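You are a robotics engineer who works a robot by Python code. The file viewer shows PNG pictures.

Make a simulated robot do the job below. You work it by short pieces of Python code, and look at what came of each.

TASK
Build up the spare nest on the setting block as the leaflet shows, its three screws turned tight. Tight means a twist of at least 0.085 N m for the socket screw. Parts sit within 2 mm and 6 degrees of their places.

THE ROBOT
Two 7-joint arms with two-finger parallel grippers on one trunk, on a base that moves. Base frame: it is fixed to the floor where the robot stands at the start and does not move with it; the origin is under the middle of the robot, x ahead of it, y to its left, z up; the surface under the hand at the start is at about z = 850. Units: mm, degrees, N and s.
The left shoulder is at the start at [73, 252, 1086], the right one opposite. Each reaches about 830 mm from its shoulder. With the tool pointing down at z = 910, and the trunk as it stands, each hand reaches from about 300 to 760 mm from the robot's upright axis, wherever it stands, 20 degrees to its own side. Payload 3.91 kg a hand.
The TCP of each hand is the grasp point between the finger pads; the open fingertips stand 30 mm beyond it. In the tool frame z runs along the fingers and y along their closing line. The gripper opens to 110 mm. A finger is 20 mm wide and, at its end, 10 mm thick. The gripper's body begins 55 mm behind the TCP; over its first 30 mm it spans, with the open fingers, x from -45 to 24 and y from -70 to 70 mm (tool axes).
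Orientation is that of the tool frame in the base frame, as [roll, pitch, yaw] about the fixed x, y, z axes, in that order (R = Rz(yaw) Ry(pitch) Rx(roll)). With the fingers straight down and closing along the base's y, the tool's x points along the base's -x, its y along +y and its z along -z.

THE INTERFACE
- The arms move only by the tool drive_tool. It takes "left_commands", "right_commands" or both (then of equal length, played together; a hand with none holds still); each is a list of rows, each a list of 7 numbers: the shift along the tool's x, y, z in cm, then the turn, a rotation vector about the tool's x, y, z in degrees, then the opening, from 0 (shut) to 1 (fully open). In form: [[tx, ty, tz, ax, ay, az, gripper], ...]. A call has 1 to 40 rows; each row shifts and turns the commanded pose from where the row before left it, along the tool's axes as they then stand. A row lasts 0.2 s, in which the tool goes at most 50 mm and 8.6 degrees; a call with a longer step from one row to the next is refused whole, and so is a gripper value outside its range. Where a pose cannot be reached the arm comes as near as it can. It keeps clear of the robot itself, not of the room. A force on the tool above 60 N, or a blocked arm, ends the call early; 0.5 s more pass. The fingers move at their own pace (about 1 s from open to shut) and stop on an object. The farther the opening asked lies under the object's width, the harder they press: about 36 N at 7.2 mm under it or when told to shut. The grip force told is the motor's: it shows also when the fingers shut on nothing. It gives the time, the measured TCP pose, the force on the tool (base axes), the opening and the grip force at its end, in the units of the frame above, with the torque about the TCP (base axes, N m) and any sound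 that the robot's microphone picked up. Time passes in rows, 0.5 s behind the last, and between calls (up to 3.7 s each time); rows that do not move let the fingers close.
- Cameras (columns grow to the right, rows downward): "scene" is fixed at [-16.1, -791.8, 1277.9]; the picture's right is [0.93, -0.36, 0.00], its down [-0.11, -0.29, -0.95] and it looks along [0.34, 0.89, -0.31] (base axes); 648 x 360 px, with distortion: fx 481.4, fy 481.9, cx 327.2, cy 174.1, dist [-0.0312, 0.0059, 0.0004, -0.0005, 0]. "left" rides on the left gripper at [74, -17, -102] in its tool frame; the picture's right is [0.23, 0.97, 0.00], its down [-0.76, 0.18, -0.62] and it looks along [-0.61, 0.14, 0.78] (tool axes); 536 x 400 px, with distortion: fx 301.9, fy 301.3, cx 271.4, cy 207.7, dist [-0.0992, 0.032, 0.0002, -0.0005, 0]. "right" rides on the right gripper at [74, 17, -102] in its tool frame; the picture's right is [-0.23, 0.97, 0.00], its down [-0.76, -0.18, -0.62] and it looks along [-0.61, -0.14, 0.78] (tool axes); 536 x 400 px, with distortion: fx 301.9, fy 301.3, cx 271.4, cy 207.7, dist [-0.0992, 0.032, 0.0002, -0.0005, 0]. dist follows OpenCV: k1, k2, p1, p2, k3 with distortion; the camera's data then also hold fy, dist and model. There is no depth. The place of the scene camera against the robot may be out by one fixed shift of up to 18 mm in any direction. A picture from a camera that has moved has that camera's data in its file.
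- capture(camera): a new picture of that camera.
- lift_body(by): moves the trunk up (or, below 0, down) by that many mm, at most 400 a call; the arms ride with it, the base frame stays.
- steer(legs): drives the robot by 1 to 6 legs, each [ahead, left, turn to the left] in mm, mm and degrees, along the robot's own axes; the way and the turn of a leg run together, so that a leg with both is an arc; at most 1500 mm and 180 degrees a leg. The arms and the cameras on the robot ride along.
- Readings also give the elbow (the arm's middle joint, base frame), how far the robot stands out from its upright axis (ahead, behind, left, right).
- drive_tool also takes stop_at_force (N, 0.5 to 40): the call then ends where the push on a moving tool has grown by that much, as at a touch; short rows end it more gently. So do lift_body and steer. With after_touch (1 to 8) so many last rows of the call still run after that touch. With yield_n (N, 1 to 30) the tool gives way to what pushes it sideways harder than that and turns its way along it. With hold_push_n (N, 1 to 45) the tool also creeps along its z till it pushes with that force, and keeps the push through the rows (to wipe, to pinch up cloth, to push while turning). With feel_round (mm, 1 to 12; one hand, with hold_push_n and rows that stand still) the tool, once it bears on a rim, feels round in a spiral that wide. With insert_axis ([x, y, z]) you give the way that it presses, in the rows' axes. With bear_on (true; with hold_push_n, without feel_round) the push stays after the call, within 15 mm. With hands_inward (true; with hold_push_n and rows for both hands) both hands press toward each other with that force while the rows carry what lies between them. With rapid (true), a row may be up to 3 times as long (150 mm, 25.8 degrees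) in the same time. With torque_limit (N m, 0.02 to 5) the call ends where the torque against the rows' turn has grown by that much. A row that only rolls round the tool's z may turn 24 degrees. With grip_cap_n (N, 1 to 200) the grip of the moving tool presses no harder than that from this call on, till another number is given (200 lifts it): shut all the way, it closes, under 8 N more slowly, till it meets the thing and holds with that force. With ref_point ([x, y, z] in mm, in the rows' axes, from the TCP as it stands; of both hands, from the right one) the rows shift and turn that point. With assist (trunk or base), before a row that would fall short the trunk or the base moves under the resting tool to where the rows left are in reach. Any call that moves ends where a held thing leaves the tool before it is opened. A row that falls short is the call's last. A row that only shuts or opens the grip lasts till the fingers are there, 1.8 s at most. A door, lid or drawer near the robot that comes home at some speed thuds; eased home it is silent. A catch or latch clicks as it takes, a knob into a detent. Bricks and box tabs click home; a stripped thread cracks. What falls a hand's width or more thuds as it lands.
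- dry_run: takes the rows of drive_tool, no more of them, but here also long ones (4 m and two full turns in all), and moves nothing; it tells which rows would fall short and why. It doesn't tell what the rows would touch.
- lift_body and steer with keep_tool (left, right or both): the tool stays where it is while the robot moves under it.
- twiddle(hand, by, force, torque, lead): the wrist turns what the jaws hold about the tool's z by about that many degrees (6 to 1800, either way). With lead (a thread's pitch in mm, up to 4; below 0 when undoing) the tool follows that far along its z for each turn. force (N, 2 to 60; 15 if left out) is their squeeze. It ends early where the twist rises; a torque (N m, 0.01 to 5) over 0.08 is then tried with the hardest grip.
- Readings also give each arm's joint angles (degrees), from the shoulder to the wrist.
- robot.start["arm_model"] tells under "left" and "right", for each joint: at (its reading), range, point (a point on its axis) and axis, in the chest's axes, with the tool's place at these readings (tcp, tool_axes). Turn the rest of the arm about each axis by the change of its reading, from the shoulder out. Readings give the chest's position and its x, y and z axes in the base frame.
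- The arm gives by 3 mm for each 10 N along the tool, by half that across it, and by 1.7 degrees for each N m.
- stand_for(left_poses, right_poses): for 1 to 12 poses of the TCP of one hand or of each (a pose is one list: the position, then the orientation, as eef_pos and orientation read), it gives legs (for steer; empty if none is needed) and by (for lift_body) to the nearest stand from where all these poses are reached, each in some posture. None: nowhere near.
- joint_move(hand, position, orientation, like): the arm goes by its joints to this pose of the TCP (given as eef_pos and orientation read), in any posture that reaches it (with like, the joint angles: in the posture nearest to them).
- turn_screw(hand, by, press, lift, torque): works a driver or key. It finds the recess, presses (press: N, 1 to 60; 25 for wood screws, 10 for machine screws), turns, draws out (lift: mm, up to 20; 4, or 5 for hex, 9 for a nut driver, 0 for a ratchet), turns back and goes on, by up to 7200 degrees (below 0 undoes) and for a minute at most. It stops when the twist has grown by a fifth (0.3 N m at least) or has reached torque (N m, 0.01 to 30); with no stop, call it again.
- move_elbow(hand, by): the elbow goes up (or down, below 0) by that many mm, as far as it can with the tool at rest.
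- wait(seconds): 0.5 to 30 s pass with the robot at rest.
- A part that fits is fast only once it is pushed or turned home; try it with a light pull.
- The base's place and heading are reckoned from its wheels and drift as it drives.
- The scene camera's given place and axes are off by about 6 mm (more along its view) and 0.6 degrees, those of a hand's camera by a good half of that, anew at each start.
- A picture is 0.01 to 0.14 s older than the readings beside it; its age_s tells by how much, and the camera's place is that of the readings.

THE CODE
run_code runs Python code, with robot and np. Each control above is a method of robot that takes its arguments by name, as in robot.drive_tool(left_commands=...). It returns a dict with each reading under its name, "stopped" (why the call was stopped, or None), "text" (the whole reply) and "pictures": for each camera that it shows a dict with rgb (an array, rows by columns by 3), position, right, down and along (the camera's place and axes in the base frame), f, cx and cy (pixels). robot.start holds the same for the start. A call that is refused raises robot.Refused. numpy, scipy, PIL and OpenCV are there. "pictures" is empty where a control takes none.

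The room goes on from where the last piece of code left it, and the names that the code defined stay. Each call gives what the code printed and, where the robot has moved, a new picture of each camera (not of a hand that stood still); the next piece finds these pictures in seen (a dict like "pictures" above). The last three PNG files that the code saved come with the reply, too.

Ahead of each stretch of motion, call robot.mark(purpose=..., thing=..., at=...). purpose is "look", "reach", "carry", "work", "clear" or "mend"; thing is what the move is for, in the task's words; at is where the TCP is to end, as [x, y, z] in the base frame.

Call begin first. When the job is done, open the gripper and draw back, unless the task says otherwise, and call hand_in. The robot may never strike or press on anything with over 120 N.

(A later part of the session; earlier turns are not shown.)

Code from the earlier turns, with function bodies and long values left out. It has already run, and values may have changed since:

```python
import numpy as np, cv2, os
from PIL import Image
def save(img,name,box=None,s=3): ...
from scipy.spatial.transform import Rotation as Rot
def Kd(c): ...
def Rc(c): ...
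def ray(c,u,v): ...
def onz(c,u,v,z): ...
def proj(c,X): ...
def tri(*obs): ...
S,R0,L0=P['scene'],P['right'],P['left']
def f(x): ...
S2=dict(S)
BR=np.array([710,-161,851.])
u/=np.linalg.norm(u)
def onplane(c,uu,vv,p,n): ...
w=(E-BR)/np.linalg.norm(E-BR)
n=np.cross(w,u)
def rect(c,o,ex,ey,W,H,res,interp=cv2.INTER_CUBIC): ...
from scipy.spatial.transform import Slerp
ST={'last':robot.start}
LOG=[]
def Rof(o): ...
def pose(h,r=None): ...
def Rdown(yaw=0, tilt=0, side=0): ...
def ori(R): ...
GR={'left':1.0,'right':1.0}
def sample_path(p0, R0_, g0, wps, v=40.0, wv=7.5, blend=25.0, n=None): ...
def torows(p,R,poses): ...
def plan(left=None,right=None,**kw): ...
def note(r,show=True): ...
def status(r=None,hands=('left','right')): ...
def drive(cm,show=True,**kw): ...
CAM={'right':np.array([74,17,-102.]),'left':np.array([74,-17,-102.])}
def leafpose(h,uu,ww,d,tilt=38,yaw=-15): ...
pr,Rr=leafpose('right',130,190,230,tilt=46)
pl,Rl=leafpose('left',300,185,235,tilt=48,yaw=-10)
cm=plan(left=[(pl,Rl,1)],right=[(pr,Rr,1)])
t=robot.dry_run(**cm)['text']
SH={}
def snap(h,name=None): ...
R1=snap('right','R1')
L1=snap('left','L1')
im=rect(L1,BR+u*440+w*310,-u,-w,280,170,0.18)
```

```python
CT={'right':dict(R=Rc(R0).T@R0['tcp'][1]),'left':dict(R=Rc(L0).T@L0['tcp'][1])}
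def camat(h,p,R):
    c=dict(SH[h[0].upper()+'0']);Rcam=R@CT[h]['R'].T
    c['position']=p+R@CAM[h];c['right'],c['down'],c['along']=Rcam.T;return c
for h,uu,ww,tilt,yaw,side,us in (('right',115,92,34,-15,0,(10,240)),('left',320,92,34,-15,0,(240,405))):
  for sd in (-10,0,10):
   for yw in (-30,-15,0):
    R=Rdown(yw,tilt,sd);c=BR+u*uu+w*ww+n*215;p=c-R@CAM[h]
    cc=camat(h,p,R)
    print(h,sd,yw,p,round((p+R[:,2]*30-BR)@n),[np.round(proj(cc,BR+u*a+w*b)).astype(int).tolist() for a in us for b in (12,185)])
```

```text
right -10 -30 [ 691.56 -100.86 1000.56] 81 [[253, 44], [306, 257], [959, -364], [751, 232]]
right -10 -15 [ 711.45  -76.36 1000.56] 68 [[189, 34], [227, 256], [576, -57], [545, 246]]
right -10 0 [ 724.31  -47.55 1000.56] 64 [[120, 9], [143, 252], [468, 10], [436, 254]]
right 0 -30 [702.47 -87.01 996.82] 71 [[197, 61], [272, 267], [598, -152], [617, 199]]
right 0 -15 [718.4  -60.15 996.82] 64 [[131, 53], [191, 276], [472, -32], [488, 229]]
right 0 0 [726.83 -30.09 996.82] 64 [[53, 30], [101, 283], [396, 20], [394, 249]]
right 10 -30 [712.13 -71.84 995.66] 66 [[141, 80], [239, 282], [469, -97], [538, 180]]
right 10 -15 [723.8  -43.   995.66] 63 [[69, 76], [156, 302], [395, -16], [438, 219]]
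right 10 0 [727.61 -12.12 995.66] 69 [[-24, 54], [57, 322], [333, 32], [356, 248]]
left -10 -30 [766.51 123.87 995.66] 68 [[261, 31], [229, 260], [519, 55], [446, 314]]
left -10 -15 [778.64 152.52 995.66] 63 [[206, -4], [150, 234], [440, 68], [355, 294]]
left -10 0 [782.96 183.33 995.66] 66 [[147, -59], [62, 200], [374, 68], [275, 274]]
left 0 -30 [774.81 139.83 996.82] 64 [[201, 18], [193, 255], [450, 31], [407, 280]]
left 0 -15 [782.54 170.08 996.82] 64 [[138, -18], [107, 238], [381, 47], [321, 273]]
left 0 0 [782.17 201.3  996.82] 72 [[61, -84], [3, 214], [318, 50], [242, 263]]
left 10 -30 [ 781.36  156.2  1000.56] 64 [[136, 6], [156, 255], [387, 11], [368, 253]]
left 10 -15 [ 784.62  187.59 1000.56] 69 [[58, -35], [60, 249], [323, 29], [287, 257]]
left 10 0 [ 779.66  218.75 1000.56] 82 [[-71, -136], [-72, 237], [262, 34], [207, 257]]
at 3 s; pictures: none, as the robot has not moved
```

```python
def aim(h,R,X,uv,d):
    cc=camat(h,np.zeros(3),R);o,r=ray(cc,*uv);return X-r*d-R@CAM[h]
def leafview(h,uu,ww,yaw,side,tilt,d,us,ws):
    R=Rdown(yaw,tilt,side);p=aim(h,R,BR+u*uu+w*ww,(270,80),d);cc=camat(h,p,R)
    print(h,p,round((p+R[:,2]*30-BR)@n),[np.round(proj(cc,BR+u*a+w*b)).astype(int).tolist() for a in us for b in ws])
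    return p,R
pr,Rr=leafview('right',125,142,-3,-5,42,215,(10,250),(100,185))
pl,Rl=leafview('left',335,142,-27,5,42,200,(250,410),(100,185))
pr2,Rr2=leafview('right',125,55,-3,-5,36,215,(10,250),(12,100))
pl2,Rl2=leafview('left',335,55,-27,5,36,200,(250,410),(12,100))
cm=plan(left=[(pl,Rl,1)],right=[(pr,Rr,1)])
t=robot.dry_run(**cm)['text'];print(t)
if 'short' not in t:
    robot.mark(purpose='look',thing='leaflet',at=list(pr))
    r=drive(cm)
    R2=snap('right','R2');L2=snap('left','L2')
    im=rect(R2,BR+u*260+w*195,-u,-w,260,130,0.16);Image.fromarray(im).save('a.png')
    im=rect(L2,BR+u*430+w*195,-u,-w,230,130,0.15);Image.fromarray(im).save('b.png')
```

```text
right [ 757.72  -51.17 1063.9 ] 66 [[85, 30], [116, 159], [456, 0], [444, 131]]
left [ 830.13  160.17 1056.  ] 51 [[133, -6], [138, 137], [403, 20], [375, 160]]
right [724.68 -39.67 994.53] 62 [[90, 26], [113, 160], [455, 4], [447, 138]]
left [795.24 168.13 985.39] 47 [[134, -3], [136, 144], [399, 18], [378, 162]]
left hand would fall short: row 4 (row 4: the arm is stretched; short by 8.0 mm and 2.0 degrees; no clear posture reaches the last pose from here; it does with the base 100.0 mm ahead and 0.0 to the left; it does with the tool turned by [6.0, -27.0, 13.0] degrees about the base axes; with assist the robot looks for a place from which the rows are in reach)
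at 3 s; pictures: scene
```

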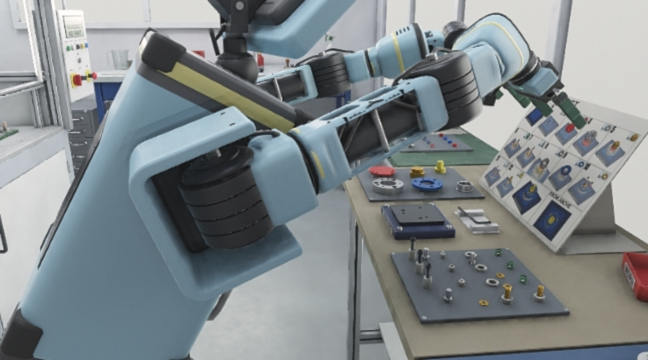

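```python
pr,Rr=leafview('right',125,136,-3,-5,42,215,(10,250),(100,185))
pl,Rl=leafview('left',335,134,-18,3,48,205,(250,410),(100,185))
cm=plan(left=[(pl,Rl,1)],right=[(pr,Rr,1)])
t=robot.dry_run(**cm)['text'];print(t)
if 'short' not in t:
    robot.mark(purpose='look',thing='leaflet',at=list(pr))
    r=drive(cm)
    R2=snap('right','R2');L2=snap('left','L2')
    im=rect(R2,BR+u*260+w*195,-u,-w,260,130,0.16);Image.fromarray(im).save('a.png')
    im=rect(L2,BR+u*430+w*195,-u,-w,230,130,0.15);Image.fromarray(im).save('b.png')
```

```text
right [ 754.77  -50.34 1058.74] 66 [[88, 40], [118, 167], [455, 10], [443, 139]]
left [ 812.42  161.26 1046.33] 60 [[134, -9], [132, 136], [396, 50], [356, 173]]
every row is in reach
t 4.5 stopped: None
  left [812.5, 162.7, 1045.0] [177.6, 48.2, 162.5] F [-1.3, -0.1, 0.5] T [0.01, 0.02, -0.02] gap 109.8 gf 0.0
  right [754.5, -49.3, 1059.0] [-175.1, 42.3, 177.1] F [0.0, -0.6, 0.2] T [-0.01, -0.02, 0.01] gap 110.0 gf 0.0
at 4 s; pictures: scene, right, left, a.png, b.png
```

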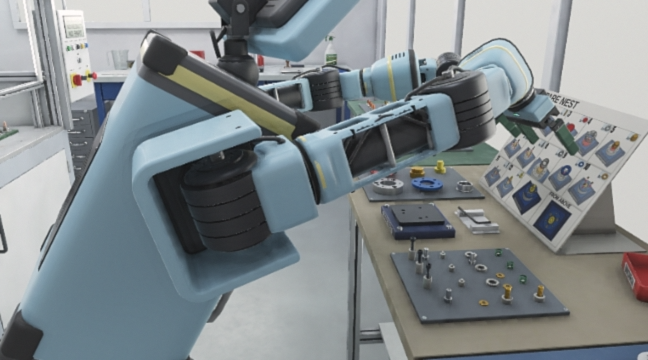

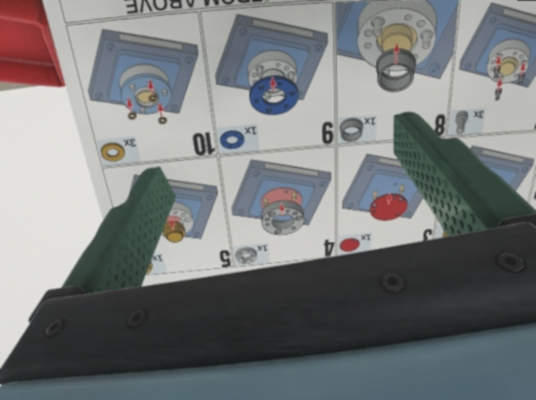

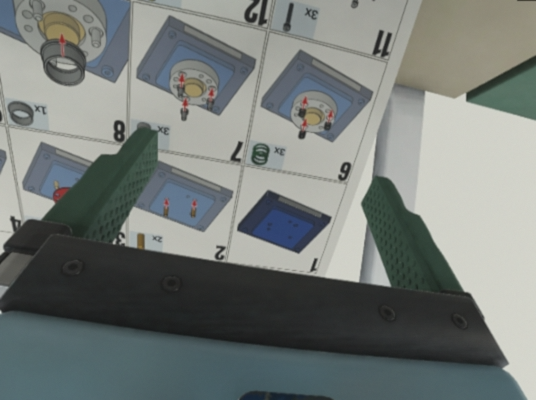

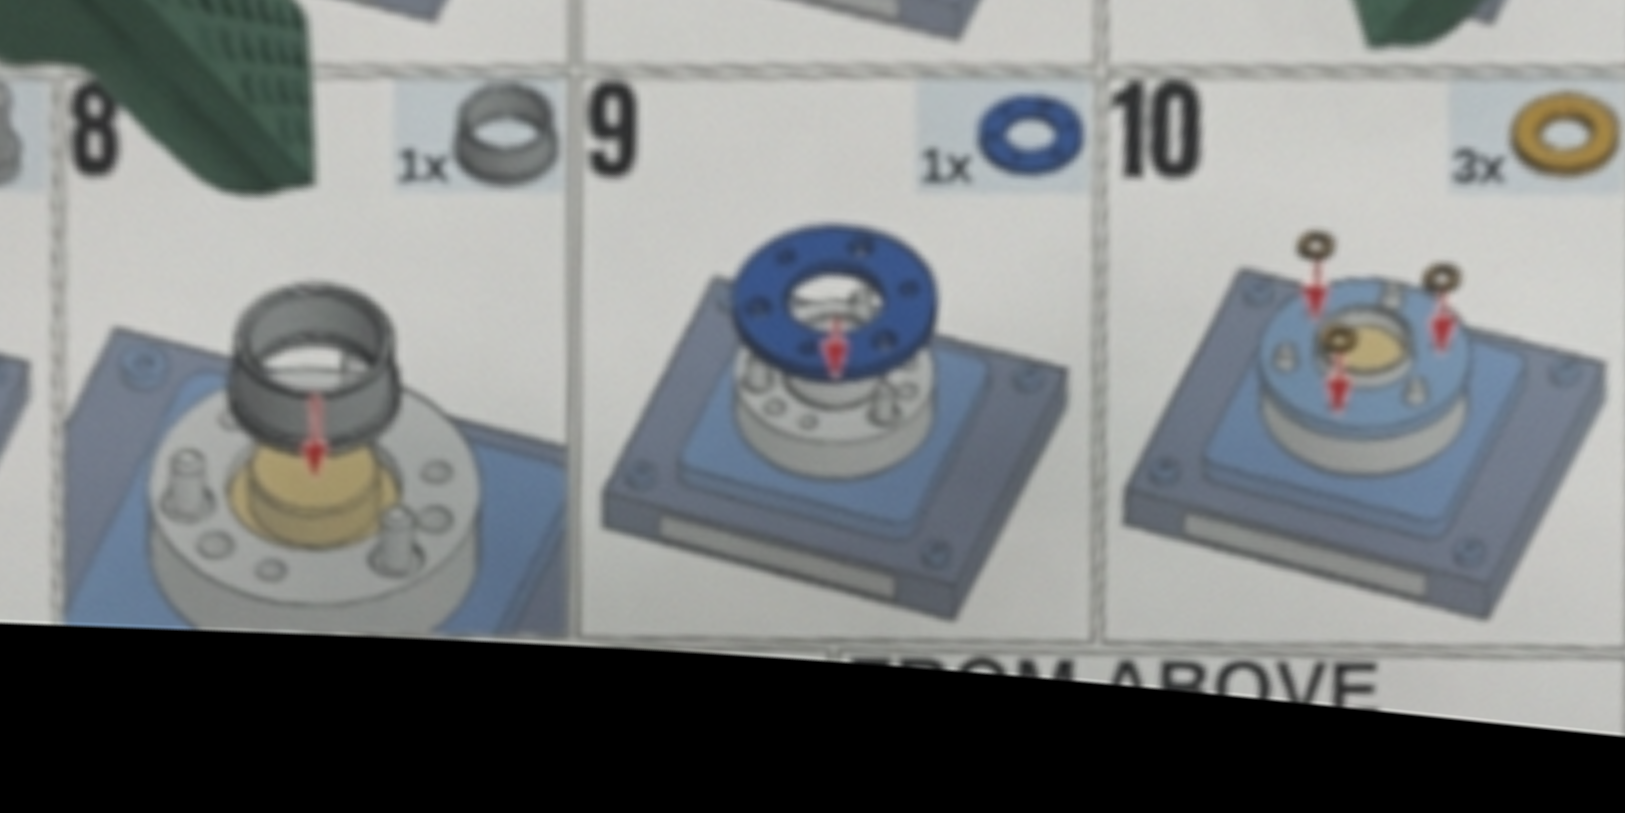

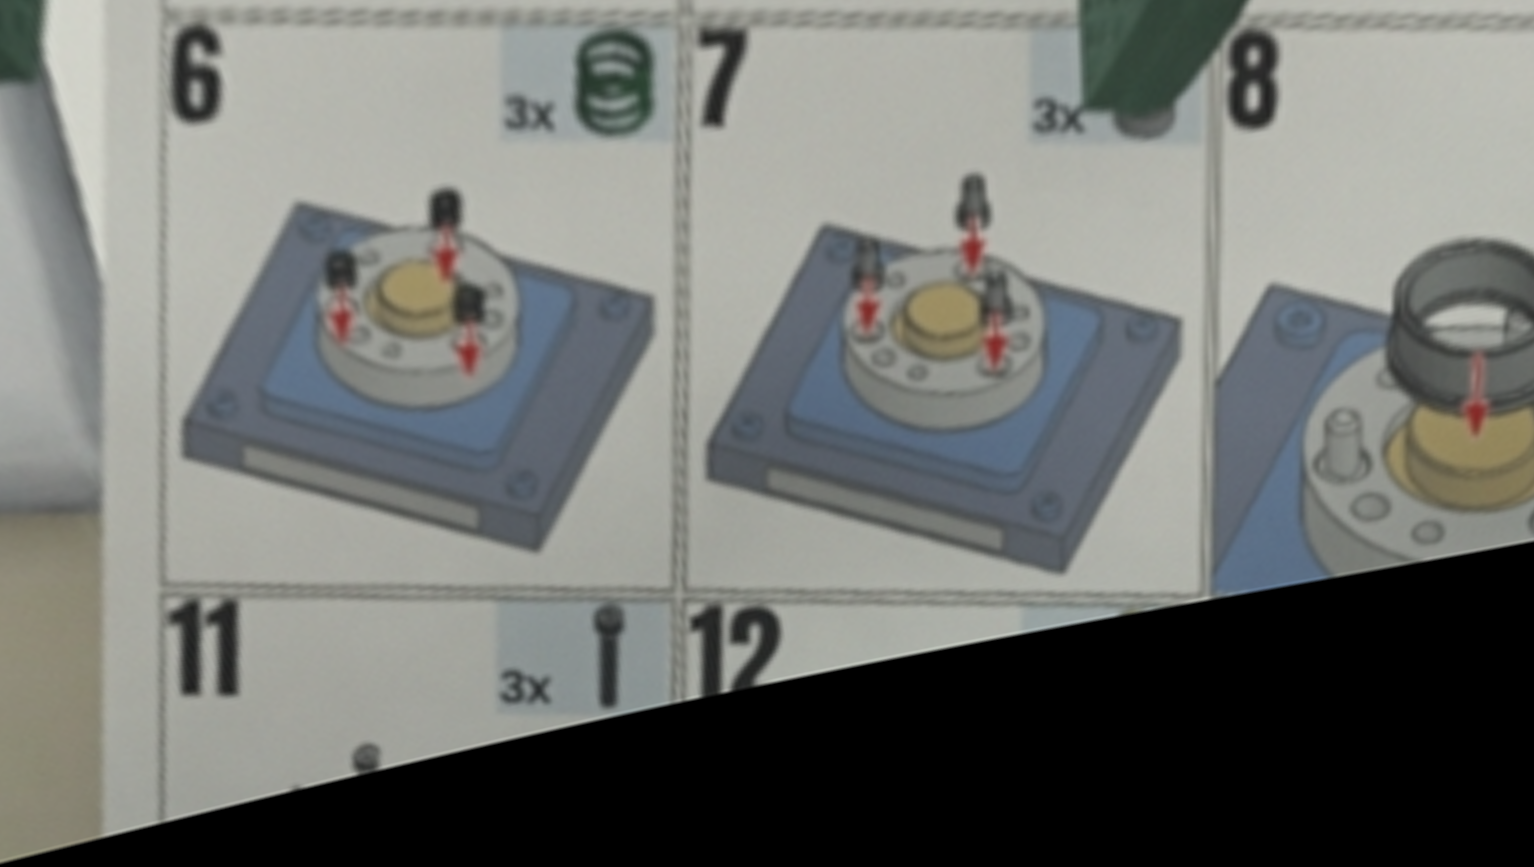

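```python
pr,Rr=leafview('right',125,48,-3,-5,34,205,(10,250),(12,100))
pl,Rl=leafview('left',325,48,-18,3,40,195,(250,410),(12,100))
cm=plan(left=[(pl,Rl,1)],right=[(pr,Rr,1)])
t=robot.dry_run(**cm)['text'];print(t)
if 'short' not in t:
    robot.mark(purpose='look',thing='leaflet',at=list(pr))
    r=drive(cm)
    R3=snap('right','R3');L3=snap('left','L3')
    im=rect(R3,BR+u*260+w*110,-u,-w,260,130,0.16);Image.fromarray(im).save('a.png')
    im=rect(L3,BR+u*430+w*110,-u,-w,230,130,0.15);Image.fromarray(im).save('b.png')
```

```text
right [731.99 -40.76 983.59] 50 [[85, 35], [107, 173], [463, 14], [455, 153]]
left [786.58 158.37 973.86] 45 [[148, -11], [138, 145], [414, 49], [376, 183]]
every row is in reach
t 5.7 stopped: None
  left [786.7, 156.5, 973.8] [176.9, 39.7, 162.0] F [-0.1, 0.7, 0.0] T [-0.01, -0.03, -0.01] gap 109.8 gf 0.1
  right [733.4, -41.6, 983.0] [-175.2, 33.6, 176.9] F [-0.4, 0.0, 0.4] T [-0.02, 0.0, 0.01] gap 110.0 gf 0.1
at 6 s; pictures: scene, right, left, a.png, b.png
```

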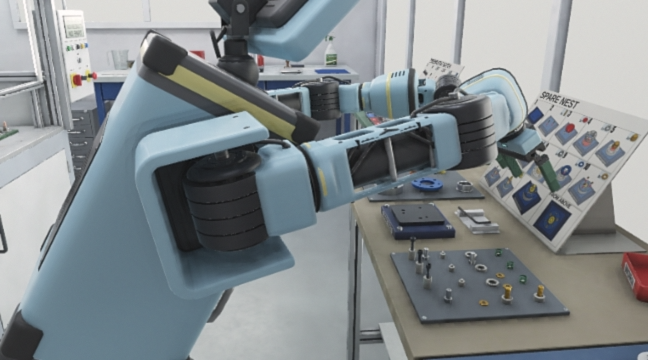

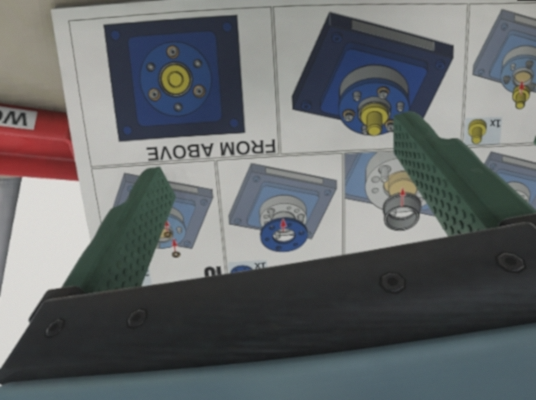

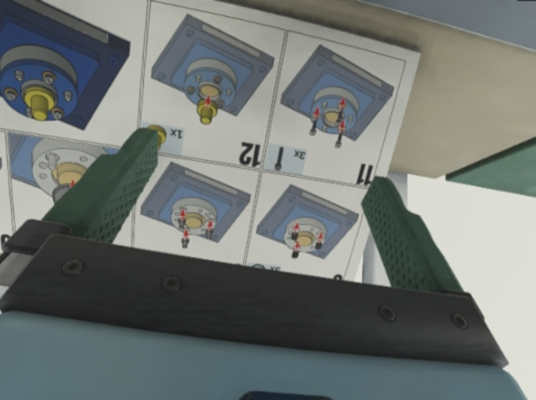

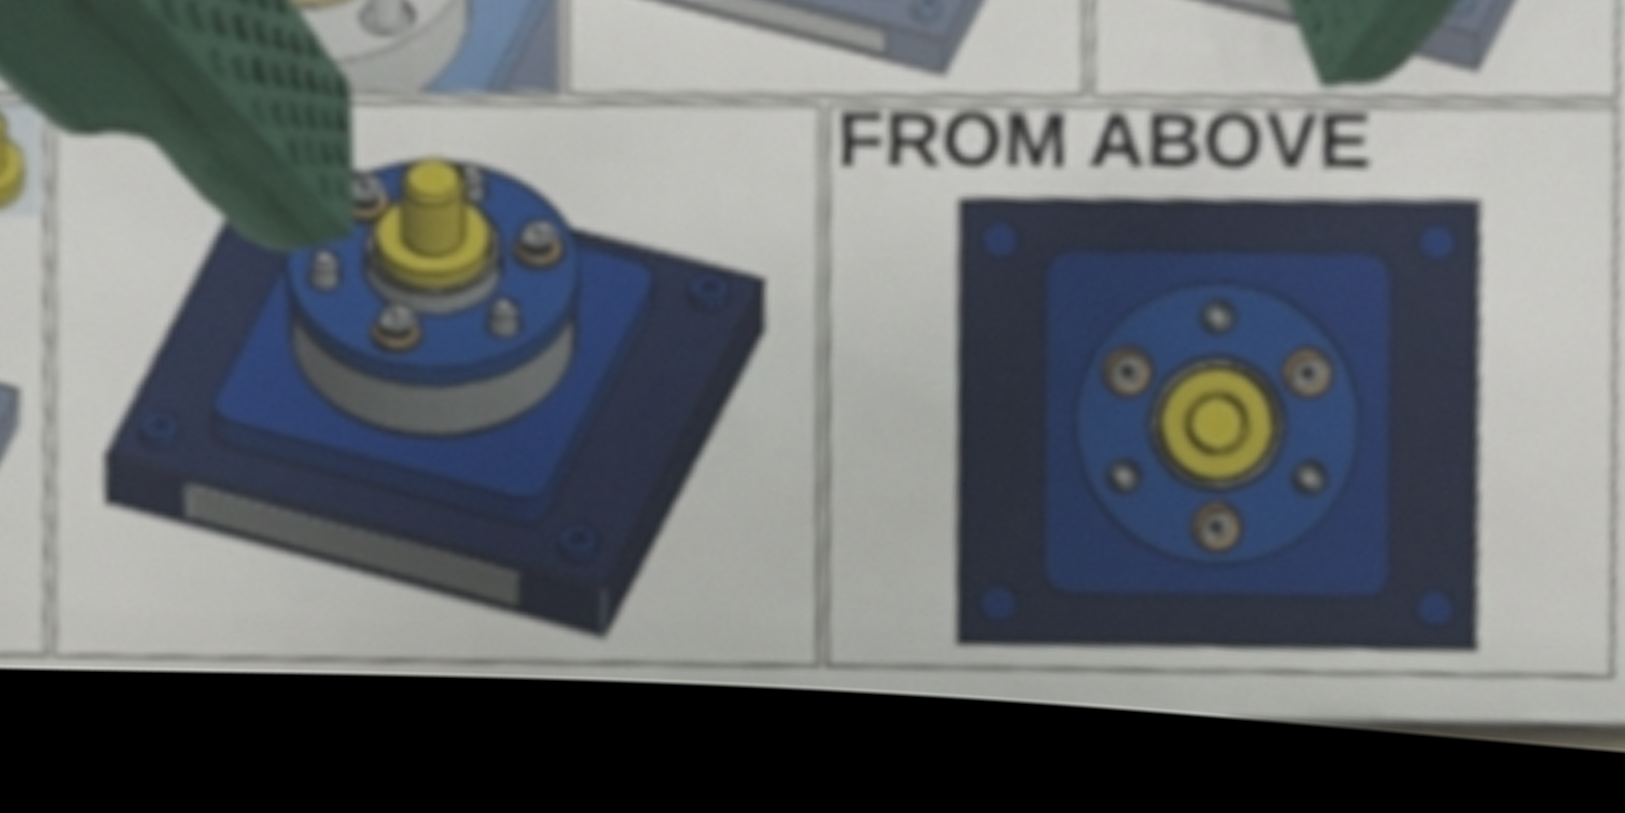

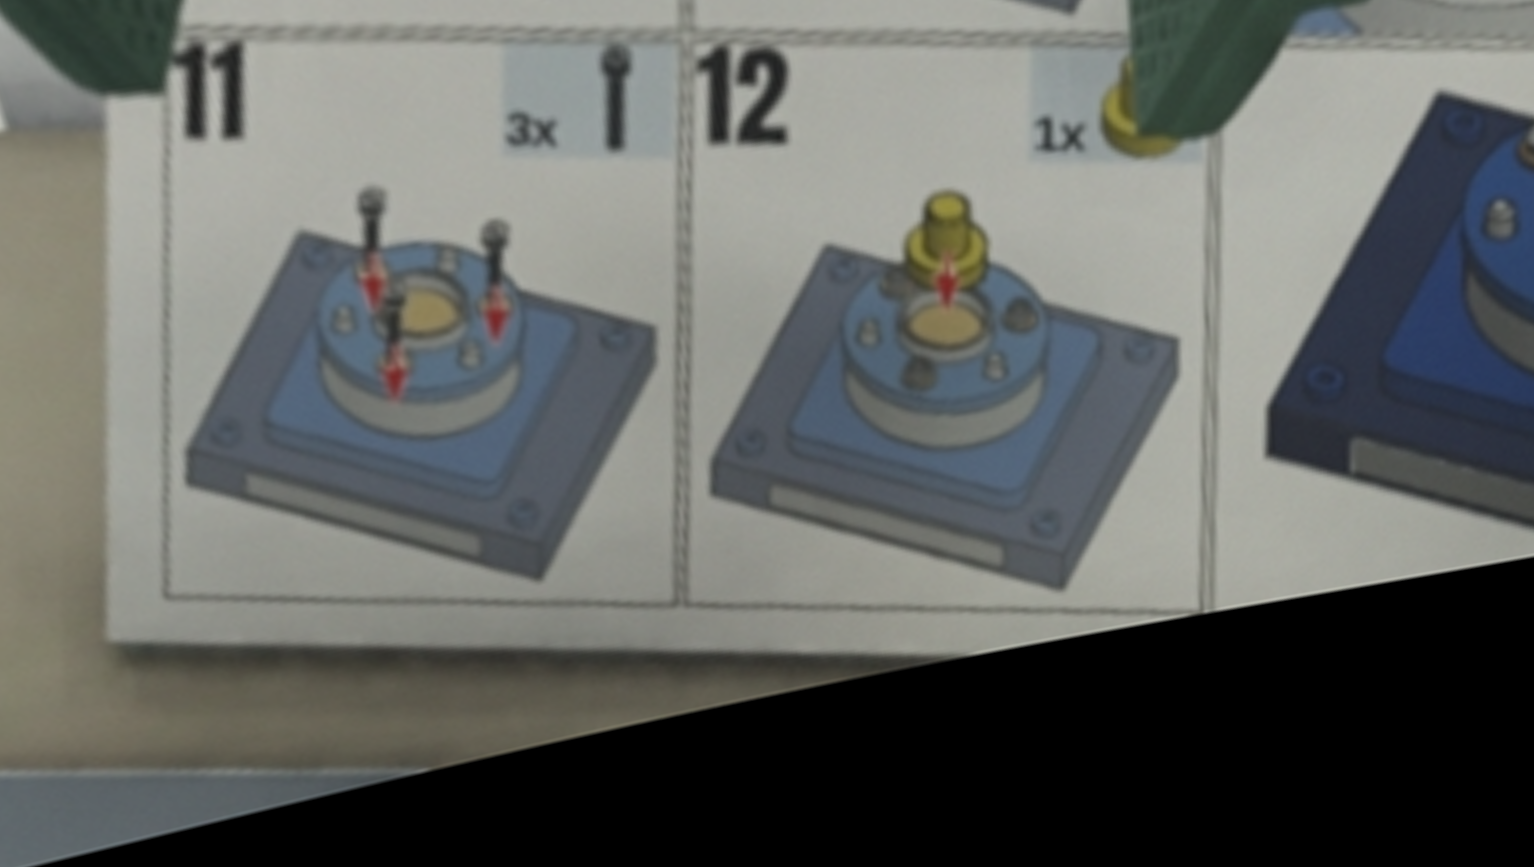

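```python
import pickle
# camera model: pose = tcp * mount
MOUNT0={}
for h in ('right','left'):
    Rs=[];ts=[]
    for k,c in SH.items():
        if c['hand']==h:
            p,R=c['tcp'];Rs.append(R.T@Rc(c));ts.append(R.T@(c['position']-p))
    print(h,np.array(ts))
    Rm=Rot.from_matrix(np.array(Rs)).mean().as_matrix();MOUNT0[h]=(np.mean(ts,0),Rm)
    print([round(np.degrees(Rot.from_matrix(Rm.T@x).magnitude()),3) for x in Rs])
def gmask(c):
    m=np.full((400,536),255,np.uint8)
    if c['hand']=='right':
        cv2.fillPoly(m,[np.array([[0,400],[0,345],[30,285],[55,280],[105,200],[145,160],[168,160],[182,195],[160,275],[432,230],[388,155],[388,110],[418,103],[448,130],[468,132],[536,200],[536,400]])],0)
    else:
        cv2.fillPoly(m,[np.array([[0,400],[0,230],[30,212],[90,150],[115,145],[135,120],[163,122],[165,170],[125,238],[385,278],[355,205],[370,168],[398,170],[410,200],[425,208],[468,285],[490,290],[515,365],[536,385],[536,400]])],0)
    m[:5,510:]=0
    return m
def rectmap(c,o,ex,ey,W,H,res):
    xs,ys=np.meshgrid(np.arange(0,W,res),np.arange(0,H,res))
    X=(o+xs[...,None]*ex+ys[...,None]*ey).reshape(-1,3)
    Xc=(X-c['position'])@np.linalg.inv(Rc(c)).T
    p=fproj(c,X).reshape(xs.shape+(2,)).astype(np.float32)
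    bad=((Xc[:,2]<10)|(np.hypot(Xc[:,0],Xc[:,1])>1.35*Xc[:,2])).reshape(xs.shape);p[bad]=-100
    return p
def fproj(c,X):
    X=np.asarray(X,float);Xc=(X-c['position'])@np.linalg.inv(Rc(c)).T
    x=Xc[...,0]/Xc[...,2];y=Xc[...,1]/Xc[...,2];r2=x*x+y*y;k1,k2,p1,p2,k3=c['dist']
    s=1+k1*r2+k2*r2*r2+k3*r2**3
    return np.stack([c['f']*(x*s+2*p1*x*y+p2*(r2+2*x*x))+c['cx'],c['fy']*(y*s+p1*(r2+2*y*y)+2*p2*x*y)+c['cy']],-1)
def planetracks(cams,o,ex,ey,W,H,res,half=14,search=22,tag='p',mind=14,thr=0.85):
    ims={};ms={}
    for k,c in cams.items():
        p=rectmap(c,o,ex,ey,W,H,res)
        g=cv2.cvtColor(np.asarray(c['rgb'],np.uint8),cv2.COLOR_RGB2GRAY).astype(np.float32)
        ims[k]=cv2.GaussianBlur(cv2.remap(g,p[...,0],p[...,1],cv2.INTER_CUBIC),(0,0),1.0)
        ms[k]=cv2.erode(cv2.remap(gmask(c),p[...,0],p[...,1],cv2.INTER_NEAREST),np.ones((2*half+3,)*2,np.uint8),borderValue=0)
    obs=[];cnt=0;X0={}
    for k in cams:
        fs=cv2.goodFeaturesToTrack(ims[k],120,0.04,mind,mask=ms[k],blockSize=9)
        if fs is None: continue
        for x,y in fs[:,0].astype(int):
            T=ims[k][y-half:y+half+1,x-half:x+half+1];tr=[(k,x,y)]
            for j in cams:
                if j==k or not ms[j][y,x]: continue
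                x0=max(0,x-half-search);y0=max(0,y-half-search)
                Wn=ims[j][y0:y+half+search+1,x0:x+half+search+1]
                cc=cv2.matchTemplate(Wn,T,cv2.TM_CCOEFF_NORMED);_,mx,_,(a,b)=cv2.minMaxLoc(cc)
                if mx<thr or a in(0,cc.shape[1]-1) or b in(0,cc.shape[0]-1) or not ms[j][y0+b+half,x0+a+half]: continue
                Hs=np.array([[cc[b,a+1]+cc[b,a-1]-2*mx,(cc[b+1,a+1]+cc[b-1,a-1]-cc[b+1,a-1]-cc[b-1,a+1])/4],[0,cc[b+1,a]+cc[b-1,a]-2*mx]]);Hs[1,0]=Hs[0,1]
                ev=np.linalg.eigvalsh(-Hs)
                if ev[0]<0.15*ev[1]: continue
                d=-np.linalg.solve(Hs,[(cc[b,a+1]-cc[b,a-1])/2,(cc[b+1,a]-cc[b-1,a])/2])
                tr.append((j,x0+a+half+d[0],y0+b+half+d[1]))
            if len(tr)>1:
                pid=f'{tag}{cnt}';cnt+=1;X0[pid]=o+x*res*ex+y*res*ey
                for j,a,b in tr: obs.append((j,pid,*fproj(cams[j],o+a*res*ex+b*res*ey)))
    return obs,X0
obsL,X0L=planetracks({k:SH[k] for k in ('R1','R2','R3','L1','L2','L3')},BR+u*430+w*310,-u,-w,440,320,0.6)
from collections import Counter
print(len(X0L),Counter(o[0] for o in obsL))
```

```text
right [[  74.61   17.35 -100.74]
 [  74.08   17.27 -101.85]
 [  72.98   15.5   -99.73]
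 [  74.47   16.61 -100.21]]
[np.float64(0.073), np.float64(0.069), np.float64(0.093), np.float64(0.092)]
left [[  73.1   -15.5  -101.7 ]
 [  74.55  -16.66 -102.02]
 [  73.37  -17.82 -100.75]
 [  73.48  -17.18 -103.15]]
[np.float64(0.045), np.float64(0.091), np.float64(0.087), np.float64(0.044)]
249 Counter({'R2': 157, 'L2': 114, 'R1': 94, 'L1': 72, 'R3': 64, 'L3': 56})
at 6 s; pictures: none, as the robot has not moved
```

```python
for i in range(2):
    r=robot.capture(camera='right');c=r['pictures']['right'];print(r['text'],c['position'],c['along'],np.abs(c['rgb'].astype(float)-R3['rgb']).mean())
print(R3['position'],seen['right']['position'],R3['tcp'][0]+R3['tcp'][1]@CAM['right'])
print(np.array([R3[k] for k in('right','down','along')]).tolist())
print(open('now.json').read()[:300] if False else '')
```

```text
taken [ 618.4  -10.4 1023.8] [ 0.92 -0.26 -0.3 ] 7.841691542288557
taken [ 618.4  -10.4 1023.8] [ 0.92 -0.26 -0.3 ] 13.535377798507463
[ 618.4  -10.4 1023.8] [ 618.4  -10.4 1023.8] [ 617.85   -9.83 1025.52]
[[0.2851, 0.9567, 0.0592], [0.2739, -0.1405, 0.9514], [0.9185, -0.255, -0.3022]]
at 6 s; pictures: none, as the robot has not moved
```

```python
from scipy.sparse import lil_matrix
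def rv(x): return Rot.from_rotvec(np.radians(x)).as_matrix()
NOM={h:(CAM[h].copy(),MOUNT0[h][1]) for h in CAM}
def tcp_from_cam(c):
    t,Rm=NOM[c['hand']];R=Rc(c)@Rm.T;R=Rot.from_matrix(R).as_matrix();return c['position']-R@t,R
def tcp_mean(c,wc=0.5):
    p1,R1_=c['tcp'];p2,R2_=tcp_from_cam(c)
    return p1*(1-wc)+p2*wc,R1_@rv(wc*np.degrees(Rot.from_matrix(R1_.T@R2_).as_rotvec()))
HE={h:np.zeros(6) for h in CAM}
def mkcam(c,p,R,he=None):
    h=c['hand'];he=HE[h] if he is None else he
    d=dict(c);t,Rm=NOM[h];Q=R@rv(he[3:6])@Rm
    d['position']=p+R@(t+he[:3]);d['right'],d['down'],d['along']=Q.T;d['tcpfit']=(p,R);return d
def BA(obs,X0,views=None,planes=None,sp=0.6,sr=0.08,spx=0.3,wc=0.5,verbose=True,extra=None):
    views=views or sorted({o[0] for o in obs});vi={k:i for i,k in enumerate(views)}
    obs=[o for o in obs if o[0] in vi]
    ids=sorted({o[1] for o in obs});pi={k:i for i,k in enumerate(ids)}
    base=[tcp_mean(SH[k],wc) for k in views]
    nv=len(views);o0=12+6*nv
    x0=np.concatenate([HE['right'],HE['left'],np.zeros(6*nv),np.concatenate([X0[k] for k in ids])])
    by={k:[o for o in obs if o[0]==k] for k in views}
    idx={k:np.array([pi[o[1]] for o in by[k]]) for k in views};uv={k:np.array([o[2:4] for o in by[k]]) for k in views}
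    sg={k:np.array([o[4] if len(o)>4 else spx for o in by[k]])[:,None] for k in views}
    def cams(x):
        out={}
        for k,i in vi.items():
            d=x[12+6*i:18+6*i];p,R=base[i];he=x[:6] if SH[k]['hand']=='right' else x[6:12]
            out[k]=mkcam(SH[k],p+d[:3],R@rv(d[3:]),he)
        return out
    def f(x):
        X=x[o0:].reshape(-1,3);cs=cams(x);res=[]
        for k in views:
            e=(fproj(cs[k],X[idx[k]])-uv[k])/sg[k]
            nn=np.linalg.norm(e,axis=1,keepdims=True)+1e-9
            res.append((e*np.sqrt(np.log1p((nn/2)**2))*2/nn).ravel())
        res.append(x[:12]/np.array([3,3,3,.4,.4,.4]*2));res.append(x[12:o0]/np.array([sp]*3+[sr]*3).repeat(1).tolist().__mul__(nv))
        res.append((x[o0:]-x0[o0:])/50)
        return np.concatenate(res)
    m=len(f(x0));Sp=lil_matrix((m,len(x0)),dtype=int);r0=0
    for k in views:
        i=vi[k];hs=0 if SH[k]['hand']=='right' else 6
        for j in idx[k]:
            Sp[r0:r0+2,hs:hs+6]=1;Sp[r0:r0+2,12+6*i:18+6*i]=1;Sp[r0:r0+2,o0+3*j:o0+3*j+3]=1;r0+=2
    for j in range(len(x0)): Sp[r0+j,j]=1
    from scipy.optimize._numdiff import approx_derivative,group_columns
    import scipy.sparse as sps,scipy.sparse.linalg as spl
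    Sp=Sp.tocsr();grp=group_columns(Sp);x=x0.copy();lam=1e-4;r=f(x)
    for it in range(60):
        J=approx_derivative(f,x,method='2-point',abs_step=1e-4,sparsity=(Sp,grp));Hh=(J.T@J).tocsc()
        while lam<1e6:
            dx=-spl.spsolve(Hh+lam*sps.diags(Hh.diagonal()),J.T@r);r2=f(x+dx)
            if r2@r2<r@r: break
            lam*=5
        else: break
        imp=r@r-r2@r2;x=x+dx;r=r2;lam/=5
        if imp<0.01: break
    cs=cams(x);X=x[o0:].reshape(-1,3)
    C=spl.splu(Hh).solve(np.eye(len(x))[:,:12])[:12]
    if verbose:
        print('cost',round(r@r,1),'n',m-len(x0),'it',it);print('R',x[:6],'sd',np.sqrt(np.diag(C))[:6]);print('L',x[6:12],'sd',np.sqrt(np.diag(C))[6:])
        for k in views:
            e=np.linalg.norm(fproj(cs[k],X[idx[k]])-uv[k],axis=1);p=cs[k]['tcpfit'][0]
            print(k,len(e),'med px %.2f'%np.median(e),'fit-reading',p-SH[k]['tcp'][0],'fit-cam',p-tcp_from_cam(SH[k])[0],'rot',x[15+6*vi[k]:18+6*vi[k]])
    return dict(he={'right':x[:6],'left':x[6:12]},cams=cs,X={k:X[i] for k,i in pi.items()},cost=r@r)
for wc in (0,0.5,1):
    B=BA(obsL,X0L,wc=wc)
```

```text
cost 79.4 n 1114 it 47
R [-4.57 -1.54  5.74 -0.2  -0.41  0.4 ] sd [1.52 1.77 1.62 0.26 0.22 0.2 ]
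L [ 4.83  2.22 -1.4   0.06  0.23  0.14] sd [1.57 1.81 1.66 0.25 0.22 0.19]
L1 72 med px 0.02 fit-reading [-0.13  0.93 -0.6 ] fit-cam [ 0.19  0.72 -0.16] rot [-0.03  0.01  0.03]
L2 114 med px 0.03 fit-reading [-0.02 -1.19  0.26] fit-cam [-1.13 -0.16  0.52] rot [ 0.04 -0.01  0.01]
L3 56 med px 0.02 fit-reading [-0.06  0.35  0.24] fit-cam [ 0.31  0.4  -0.99] rot [-0.01 -0.   -0.03]
R1 94 med px 0.02 fit-reading [-0.05  0.35  0.96] fit-cam [-0.22 -0.03  1.17] rot [-0.02 -0.01  0.02]
R2 157 med px 0.03 fit-reading [ 0.94 -0.69 -0.77] fit-cam [-1.1   1.29  0.18] rot [0.05 0.01 0.01]
R3 64 med px 0.05 fit-reading [-0.64  0.2  -0.12] fit-cam [-1.25  0.6   1.58] rot [-0.04 -0.01 -0.02]
cost 69.7 n 1114 it 45
R [-4.9  -1.31  5.07 -0.14 -0.49  0.41] sd [1.52 1.77 1.62 0.26 0.22 0.2 ]
L [ 4.32  2.29 -1.22  0.13  0.2   0.15] sd [1.57 1.81 1.66 0.25 0.22 0.19]
L1 72 med px 0.02 fit-reading [-0.08  0.87 -0.61] fit-cam [ 0.25  0.66 -0.17] rot [-0.03  0.   -0.  ]
L2 114 med px 0.03 fit-reading [ 0.06 -1.34  0.29] fit-cam [-1.05 -0.32  0.56] rot [ 0.05 -0.    0.03]
L3 56 med px 0.02 fit-reading [0.01 0.18 0.46] fit-cam [ 0.38  0.23 -0.78] rot [-0.01  0.01 -0.02]
R1 94 med px 0.02 fit-reading [0.4  0.06 0.49] fit-cam [ 0.23 -0.32  0.7 ] rot [-0.   -0.02  0.03]
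R2 157 med px 0.03 fit-reading [ 1.46 -1.01 -1.21] fit-cam [-0.58  0.97 -0.26] rot [ 0.01  0.01 -0.  ]
R3 64 med px 0.04 fit-reading [-0.2  -0.21 -0.62] fit-cam [-0.81  0.19  1.08] rot [-0.02 -0.01 -0.01]
cost 74.2 n 1114 it 17
R [-5.24 -1.08  4.39 -0.09 -0.56  0.42] sd [1.52 1.77 1.62 0.26 0.22 0.2 ]
L [ 3.82  2.36 -1.05  0.2   0.17  0.17] sd [1.57 1.81 1.66 0.25 0.22 0.19]
L1 72 med px 0.02 fit-reading [-0.03  0.81 -0.63] fit-cam [ 0.3   0.6  -0.19] rot [-0.03 -0.01 -0.03]
L2 114 med px 0.03 fit-reading [ 0.14 -1.5   0.33] fit-cam [-0.98 -0.48  0.59] rot [ 0.05 -0.    0.06]
L3 56 med px 0.02 fit-reading [0.07 0.01 0.67] fit-cam [ 0.44  0.06 -0.57] rot [-0.01  0.01 -0.01]
R1 94 med px 0.02 fit-reading [ 0.85 -0.24  0.02] fit-cam [ 0.68 -0.62  0.23] rot [ 0.02 -0.02  0.03]
R2 157 med px 0.03 fit-reading [ 1.98 -1.34 -1.65] fit-cam [-0.06  0.64 -0.7 ] rot [-0.02  0.02 -0.01]
R3 64 med px 0.04 fit-reading [ 0.24 -0.62 -1.12] fit-cam [-0.37 -0.22  0.58] rot [-0.   -0.02 -0.  ]
at 6 s; pictures: none, as the robot has not moved
```

```python
B=BA(obsL,X0L,wc=0.5,verbose=False);HE.update(B['he'])
def cam(k,wc=0.5):
    c=SH[k] if isinstance(k,str) else k
    return mkcam(c,*tcp_mean(c,wc))
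r0,l0=cam('R0'),cam('L0')
for nm,a,b in [('blk1',(1065,166),(325,289)),('blk2',(1350,185),(618,423)),('tray nl',(870,68),(141,103)),('tray fl',(842,533),(110,550)),('trayL',(1527,138),(813,451)),('hole',(1233,242),(490,431)),('blue',(1510,472),(770,736))]:
    print(nm,tri((r0,a[0]/3,a[1]/3),(l0,b[0]/3,b[1]/3)))
for nm,a,z in [('dowel1',(490,388),858),('dowel2',(508,489),858),('spr1',(609,487),862),('spr2',(705,489),862),('spr3',(800,490),862),('pin1',(474,190),858),('pin2',(803,208),858),('pin3',(747,380),858),('w1',(474,310),855),('w2',(582,427),855),('w3',(653,433),855),('s1',(572,138),865),('s2',(690,142),865),('s3',(810,146),865),('key',(1050,520),870)]:
    print(nm,onz(r0,a[0]/3,a[1]/3,z))
for nm,a,z in [('ring',(867,605),872),('blue',(770,736),872),('red',(1060,703),868),('brass',(925,805),875)]:
    print(nm,onz(l0,a[0]/3,a[1]/3,z))
for nm,a,z in [('yellow',(452,150),860),('sleeve',(572,240),860),('brass',(337,175),860)]:
    print(nm,onz(S2,350+a[0]/5,140+a[1]/5,z))
```

```text
blk1 (array([460.22,  15.06, 869.48]), [0.26, 0.26])
blk2 (array([493.88, 137.22, 870.09]), [0.07, 0.07])
tray nl (array([407.54, -57.14, 853.39]), [0.21, 0.21])
tray fl (array([ 629.15, -118.74,  854.24]), [0.11, 0.11])
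trayL (array([495.97, 223.52, 853.89]), [0.6, 0.6])
hole (array([506.14,  84.31, 876.02]), [0.06, 0.06])
blue (array([658.54, 236.93, 877.16]), [0.15, 0.15])
dowel1 [ 499.61 -269.73  858.  ]
dowel2 [ 555.68 -286.14  858.  ]
spr1 [ 566.08 -231.07  862.  ]
spr2 [ 579.71 -182.07  862.  ]
spr3 [ 592.41 -133.48  862.  ]
pin1 [ 411.05 -235.57  858.  ]
pin2 [454.88 -97.39 858.  ]
pin3 [ 527.56 -144.04  858.  ]
w1 [ 461.7  -261.02  855.  ]
w2 [ 532.69 -234.22  855.  ]
w3 [ 545.05 -199.79  855.  ]
s1 [ 401.69 -183.6   865.  ]
s2 [ 415.7  -136.23  865.  ]
s3 [429.38 -87.95 865.  ]
key [637.27  -6.79 870.  ]
ring [563.37 266.24 872.  ]
blue [663.52 237.69 872.  ]
red [607.3  387.48 868.  ]
brass [696.85 337.64 875.  ]
yellow [795.34 373.13 860.  ]
sleeve [765.45 212.82 860.  ]
brass [704.78 356.28 860.  ]
at 6 s; pictures: none, as the robot has not moved
```

```python
def P6(p,yaw,tilt=0): return [*map(float,p),*map(float,ori(Rdown(yaw,tilt)))]
lp=[P6((790,360,905),0),P6((790,360,960),0),P6((760,205,895),0),P6((760,205,960),0),P6((607,387,895),0),P6((530,62,905),-15),P6((530,62,980),-15)]
rp=[P6((400,-183,915),-15),P6((400,-183,980),-15),P6((411,-235,885),-15),P6((555,-286,900),-15),P6((530,62,905),-15),P6((530,62,980),-15),P6((592,-133,890),-15)]
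for a in (dict(left_poses=lp,right_poses=rp),dict(left_poses=lp),dict(right_poses=rp),dict(left_poses=lp[4:]+[P6((697,337,905),0),P6((697,337,960),0)])):
    r=robot.stand_for(**a);print({k:v for k,v in r.items() if k!='pictures'})
```

```text
{'stopped': None, 'text': 'legs: [[150.0, 150.0, 0.0], [0.0, 0.0, -15.0]]\nby: 0.0', 'legs': [[150.0, 150.0, 0.0], [0.0, 0.0, -15.0]], 'by': 0.0}
{'stopped': None, 'text': 'legs: [[225.0, 0.0, 0.0]]\nby: 0.0', 'legs': [[225.0, 0.0, 0.0]], 'by': 0.0}
{'stopped': None, 'text': 'legs: [[75.0, 0.0, 0.0]]\nby: 0.0', 'legs': [[75.0, 0.0, 0.0]], 'by': 0.0}
{'stopped': None, 'text': 'legs: [[150.0, 0.0, 0.0]]\nby: 0.0', 'legs': [[150.0, 0.0, 0.0]], 'by': 0.0}
at 6 s; pictures: scene
```

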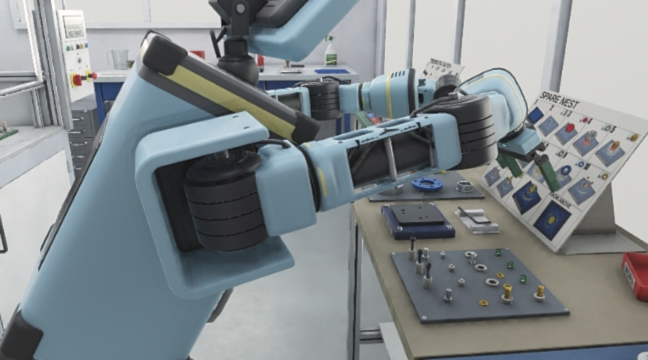

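```python
def dry(h,wps,start=None):
    p,R=start or pose(h)
    rows=torows(p,R,[(np.array(q,float),Q,1) for q,Q in wps])
    return robot.dry_run(**{h+'_commands':rows})['text']
for p,y in [((400,-183,915),-15),((411,-235,885),-15),((555,-286,900),-15),((530,62,905),-15),((530,62,980),-15),((530,62,905),30),((530,62,905),75),((530,62,905),-60),((592,-133,890),-15)]:
    print('R',p,y,dry('right',[((600,-100,1000),Rdown(0,10)),(p,Rdown(y))])[:200])
for p,y in [((790,360,905),0),((760,205,895),0),((697,337,905),0),((663,237,895),0),((607,387,895),0),((530,62,905),-15),((530,62,905),-75),((530,62,905),45)]:
    print('L',p,y,dry('left',[((650,200,1000),Rdown(0,10)),(p,Rdown(y))])[:250])
print(ST['last']['text'])
```

```text
R (400, -183, 915) -15 every row is in reach
R (411, -235, 885) -15 every row is in reach
R (555, -286, 900) -15 every row is in reach
R (530, 62, 905) -15 every row is in reach
R (530, 62, 980) -15 every row is in reach
R (530, 62, 905) 30 every row is in reach
R (530, 62, 905) 75 right hand would fall short: row 2 (row 2: joint 7 at its end (1 is at the shoulder); short by 31.0 mm and 12.0 degrees; another posture of the arm reaches the last pose; with assist the robot looks f
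R (530, 62, 905) -60 every row is in reach
R (592, -133, 890) -15 every row is in reach
L (790, 360, 905) 0 left hand would fall short: row 2 (row 2: the arm is stretched; short by 103.0 mm and 4.0 degrees; no clear posture reaches the last pose from here; it does with the base 200.0 mm ahead and 0.0 to the left; with assist the robot looks for a place fro
L (760, 205, 895) 0 left hand would fall short: row 2 (row 2: the arm is stretched; short by 48.0 mm and 3.0 degrees; no clear posture reaches the last pose from here; it does with the base 100.0 mm ahead and 0.0 to the left; it does with the tool turned by [0.0, -30.0,
L (697, 337, 905) 0 every row is in reach
L (663, 237, 895) 0 every row is in reach
L (607, 387, 895) 0 every row is in reach
L (530, 62, 905) -15 every row is in reach
L (530, 62, 905) -75 every row is in reach
L (530, 62, 905) 45 every row is in reach
t: 5.7
left_eef_pos: [786.7, 156.5, 973.8]
left_orientation: [176.9, 39.7, 162.0]
left_contact_force: [-0.1, 0.7, 0.0]
left_ft_torque: [-0.01, -0.03, -0.01]
left_finger_gap: 109.8
left_finger_force: 0.1
left_joint angles: [121.4, 18.8, -83.3, 53.0, 70.8, -58.9, 20.8]
left_elbow: [399.7, 331.8, 1093.9]
right_eef_pos: [733.4, -41.6, 983.0]
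right_orientation: [-175.2, 33.6, 176.9]
right_contact_force: [-0.4, 0.0, 0.4]
right_ft_torque: [-0.02, 0.0, 0.01]
right_finger_gap: 110.0
right_finger_force: 0.1
right_joint angles: [130.5, 1.3, -98.7, 50.3, -107.5, 73.4, -122.7]
right_elbow: [400.8, -232.0, 1136.0]
left joints allow a turn about the tool's z of: [190.0, -160.0]
right joints allow a turn about the tool's z of: [310.0, -50.0]
trunk travel left (down, up): [-350.0, 164.0]
robot x, y, heading: [-1.5, 2.1, 0.2]
stands out: [830.0, 307.0, 402.0, 310.0]
chest position: [56.5, 0.9, 1094.7]
chest axes: [[0.8587, 0.0, -0.5126], [0.0, 1.0, 0.0001], [0.5126, -0.0001, 0.8587]]
at 6 s; pictures: scene
```

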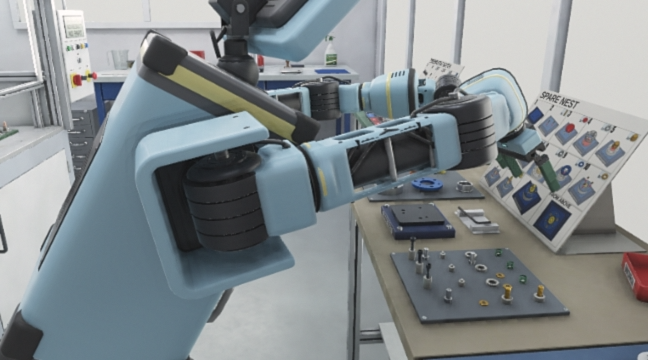

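```python
ROWS=[]
_d0=drive
CMD={h:None for h in CAM}
def drive(cm,show=True,**kw):
    r=robot.drive_tool(**cm,**kw);ROWS.append((cm,kw,r['stopped']))
    for k,v in cm.items(): GR[k[:-9]]=v[-1][6]
    return note(r,show)
pr=np.array([470,-215,1000.]);pl=np.array([465,325,1010.])
cm=plan(left=[(pl,Rdown(-3),1)],right=[(pr,Rdown(-3),1)])
t=robot.dry_run(**cm)['text'];print(t)
if 'short' not in t:
    robot.mark(purpose='reach',thing='brass dowel pin',at=list(pr))
    drive(cm);snap('right','R4');snap('left','L4')
```

```text
every row is in reach
t 8.3 stopped: None
  left [465.0, 325.3, 1010.1] [180.0, 0.2, 176.8] F [0.1, 0.5, -0.3] T [0.01, 0.0, 0.01] gap 109.8 gf 0.0
  right [471.5, -213.5, 1000.9] [-179.7, 0.6, 176.9] F [0.0, 0.1, -0.2] T [0.01, 0.04, -0.01] gap 110.0 gf 0.1
at 8 s; pictures: scene, right, left
```

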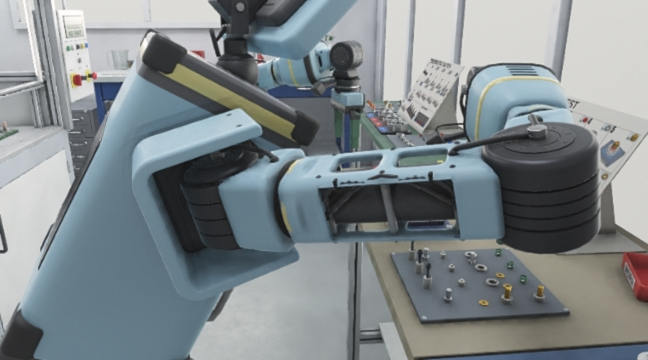

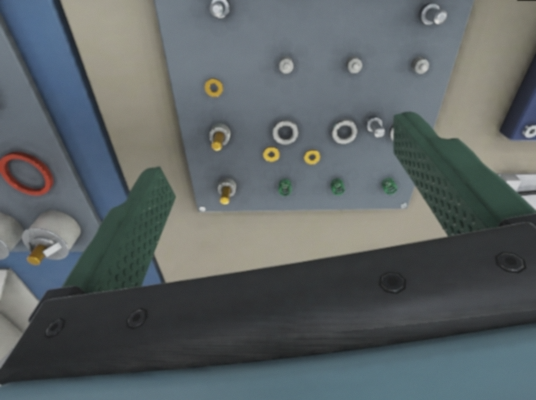

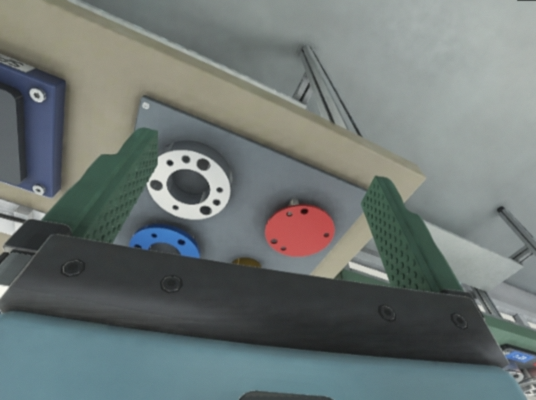

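```python
robot.mark(purpose='reach',thing='brass dowel pin',at=[500,-248,1000])
r=note(robot.steer(legs=[[75,65,-12]]));print(r['text'])
R5=snap('right','R5');L5=snap('left','L5')
save(R5,'a.png',(0,0,536,280),3);save(L5,'b.png',(0,0,536,280),3)
```

```text
t 9.8 stopped: None
  left [603.9, 275.7, 1010.7] [180.0, 0.1, 164.7] F [-0.6, -0.2, 0.3] T [0.0, 0.01, 0.01] gap 109.8 gf 0.0
  right [495.1, -252.3, 999.3] [-179.7, 0.4, 164.6] F [-0.8, 0.5, -0.1] T [-0.06, 0.01, -0.01] gap 110.0 gf 0.1
t: 9.8
left_eef_pos: [603.9, 275.7, 1010.7]
left_orientation: [180.0, 0.1, 164.7]
left_contact_force: [-0.6, -0.2, 0.3]
left_ft_torque: [0.0, 0.01, 0.01]
left_finger_gap: 109.8
left_finger_force: 0.0
left_joint angles: [129.9, 62.4, -81.2, 110.5, 100.0, -104.2, 46.6]
left_elbow: [440.1, 526.7, 1119.8]
right_eef_pos: [495.1, -252.3, 999.3]
right_orientation: [-179.7, 0.4, 164.6]
right_contact_force: [-0.8, 0.5, -0.1]
right_ft_torque: [-0.06, 0.01, -0.01]
right_finger_gap: 110.0
right_finger_force: 0.1
right_joint angles: [135.1, 47.1, -89.6, 111.2, -77.4, 96.7, -112.0]
right_elbow: [286.0, -475.7, 1146.0]
trunk travel left (down, up): [-350.0, 164.0]
robot x, y, heading: [81.8, 54.8, -12.2]
stands out: [519.0, 306.0, 604.0, 539.0]
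chest position: [135.7, 42.8, 1096.2]
chest axes: [[0.8398, -0.1829, -0.5111], [0.2127, 0.9771, -0.0003], [0.4995, -0.1085, 0.8595]]
at 10 s; pictures: scene, right, left, a.png, b.png
```

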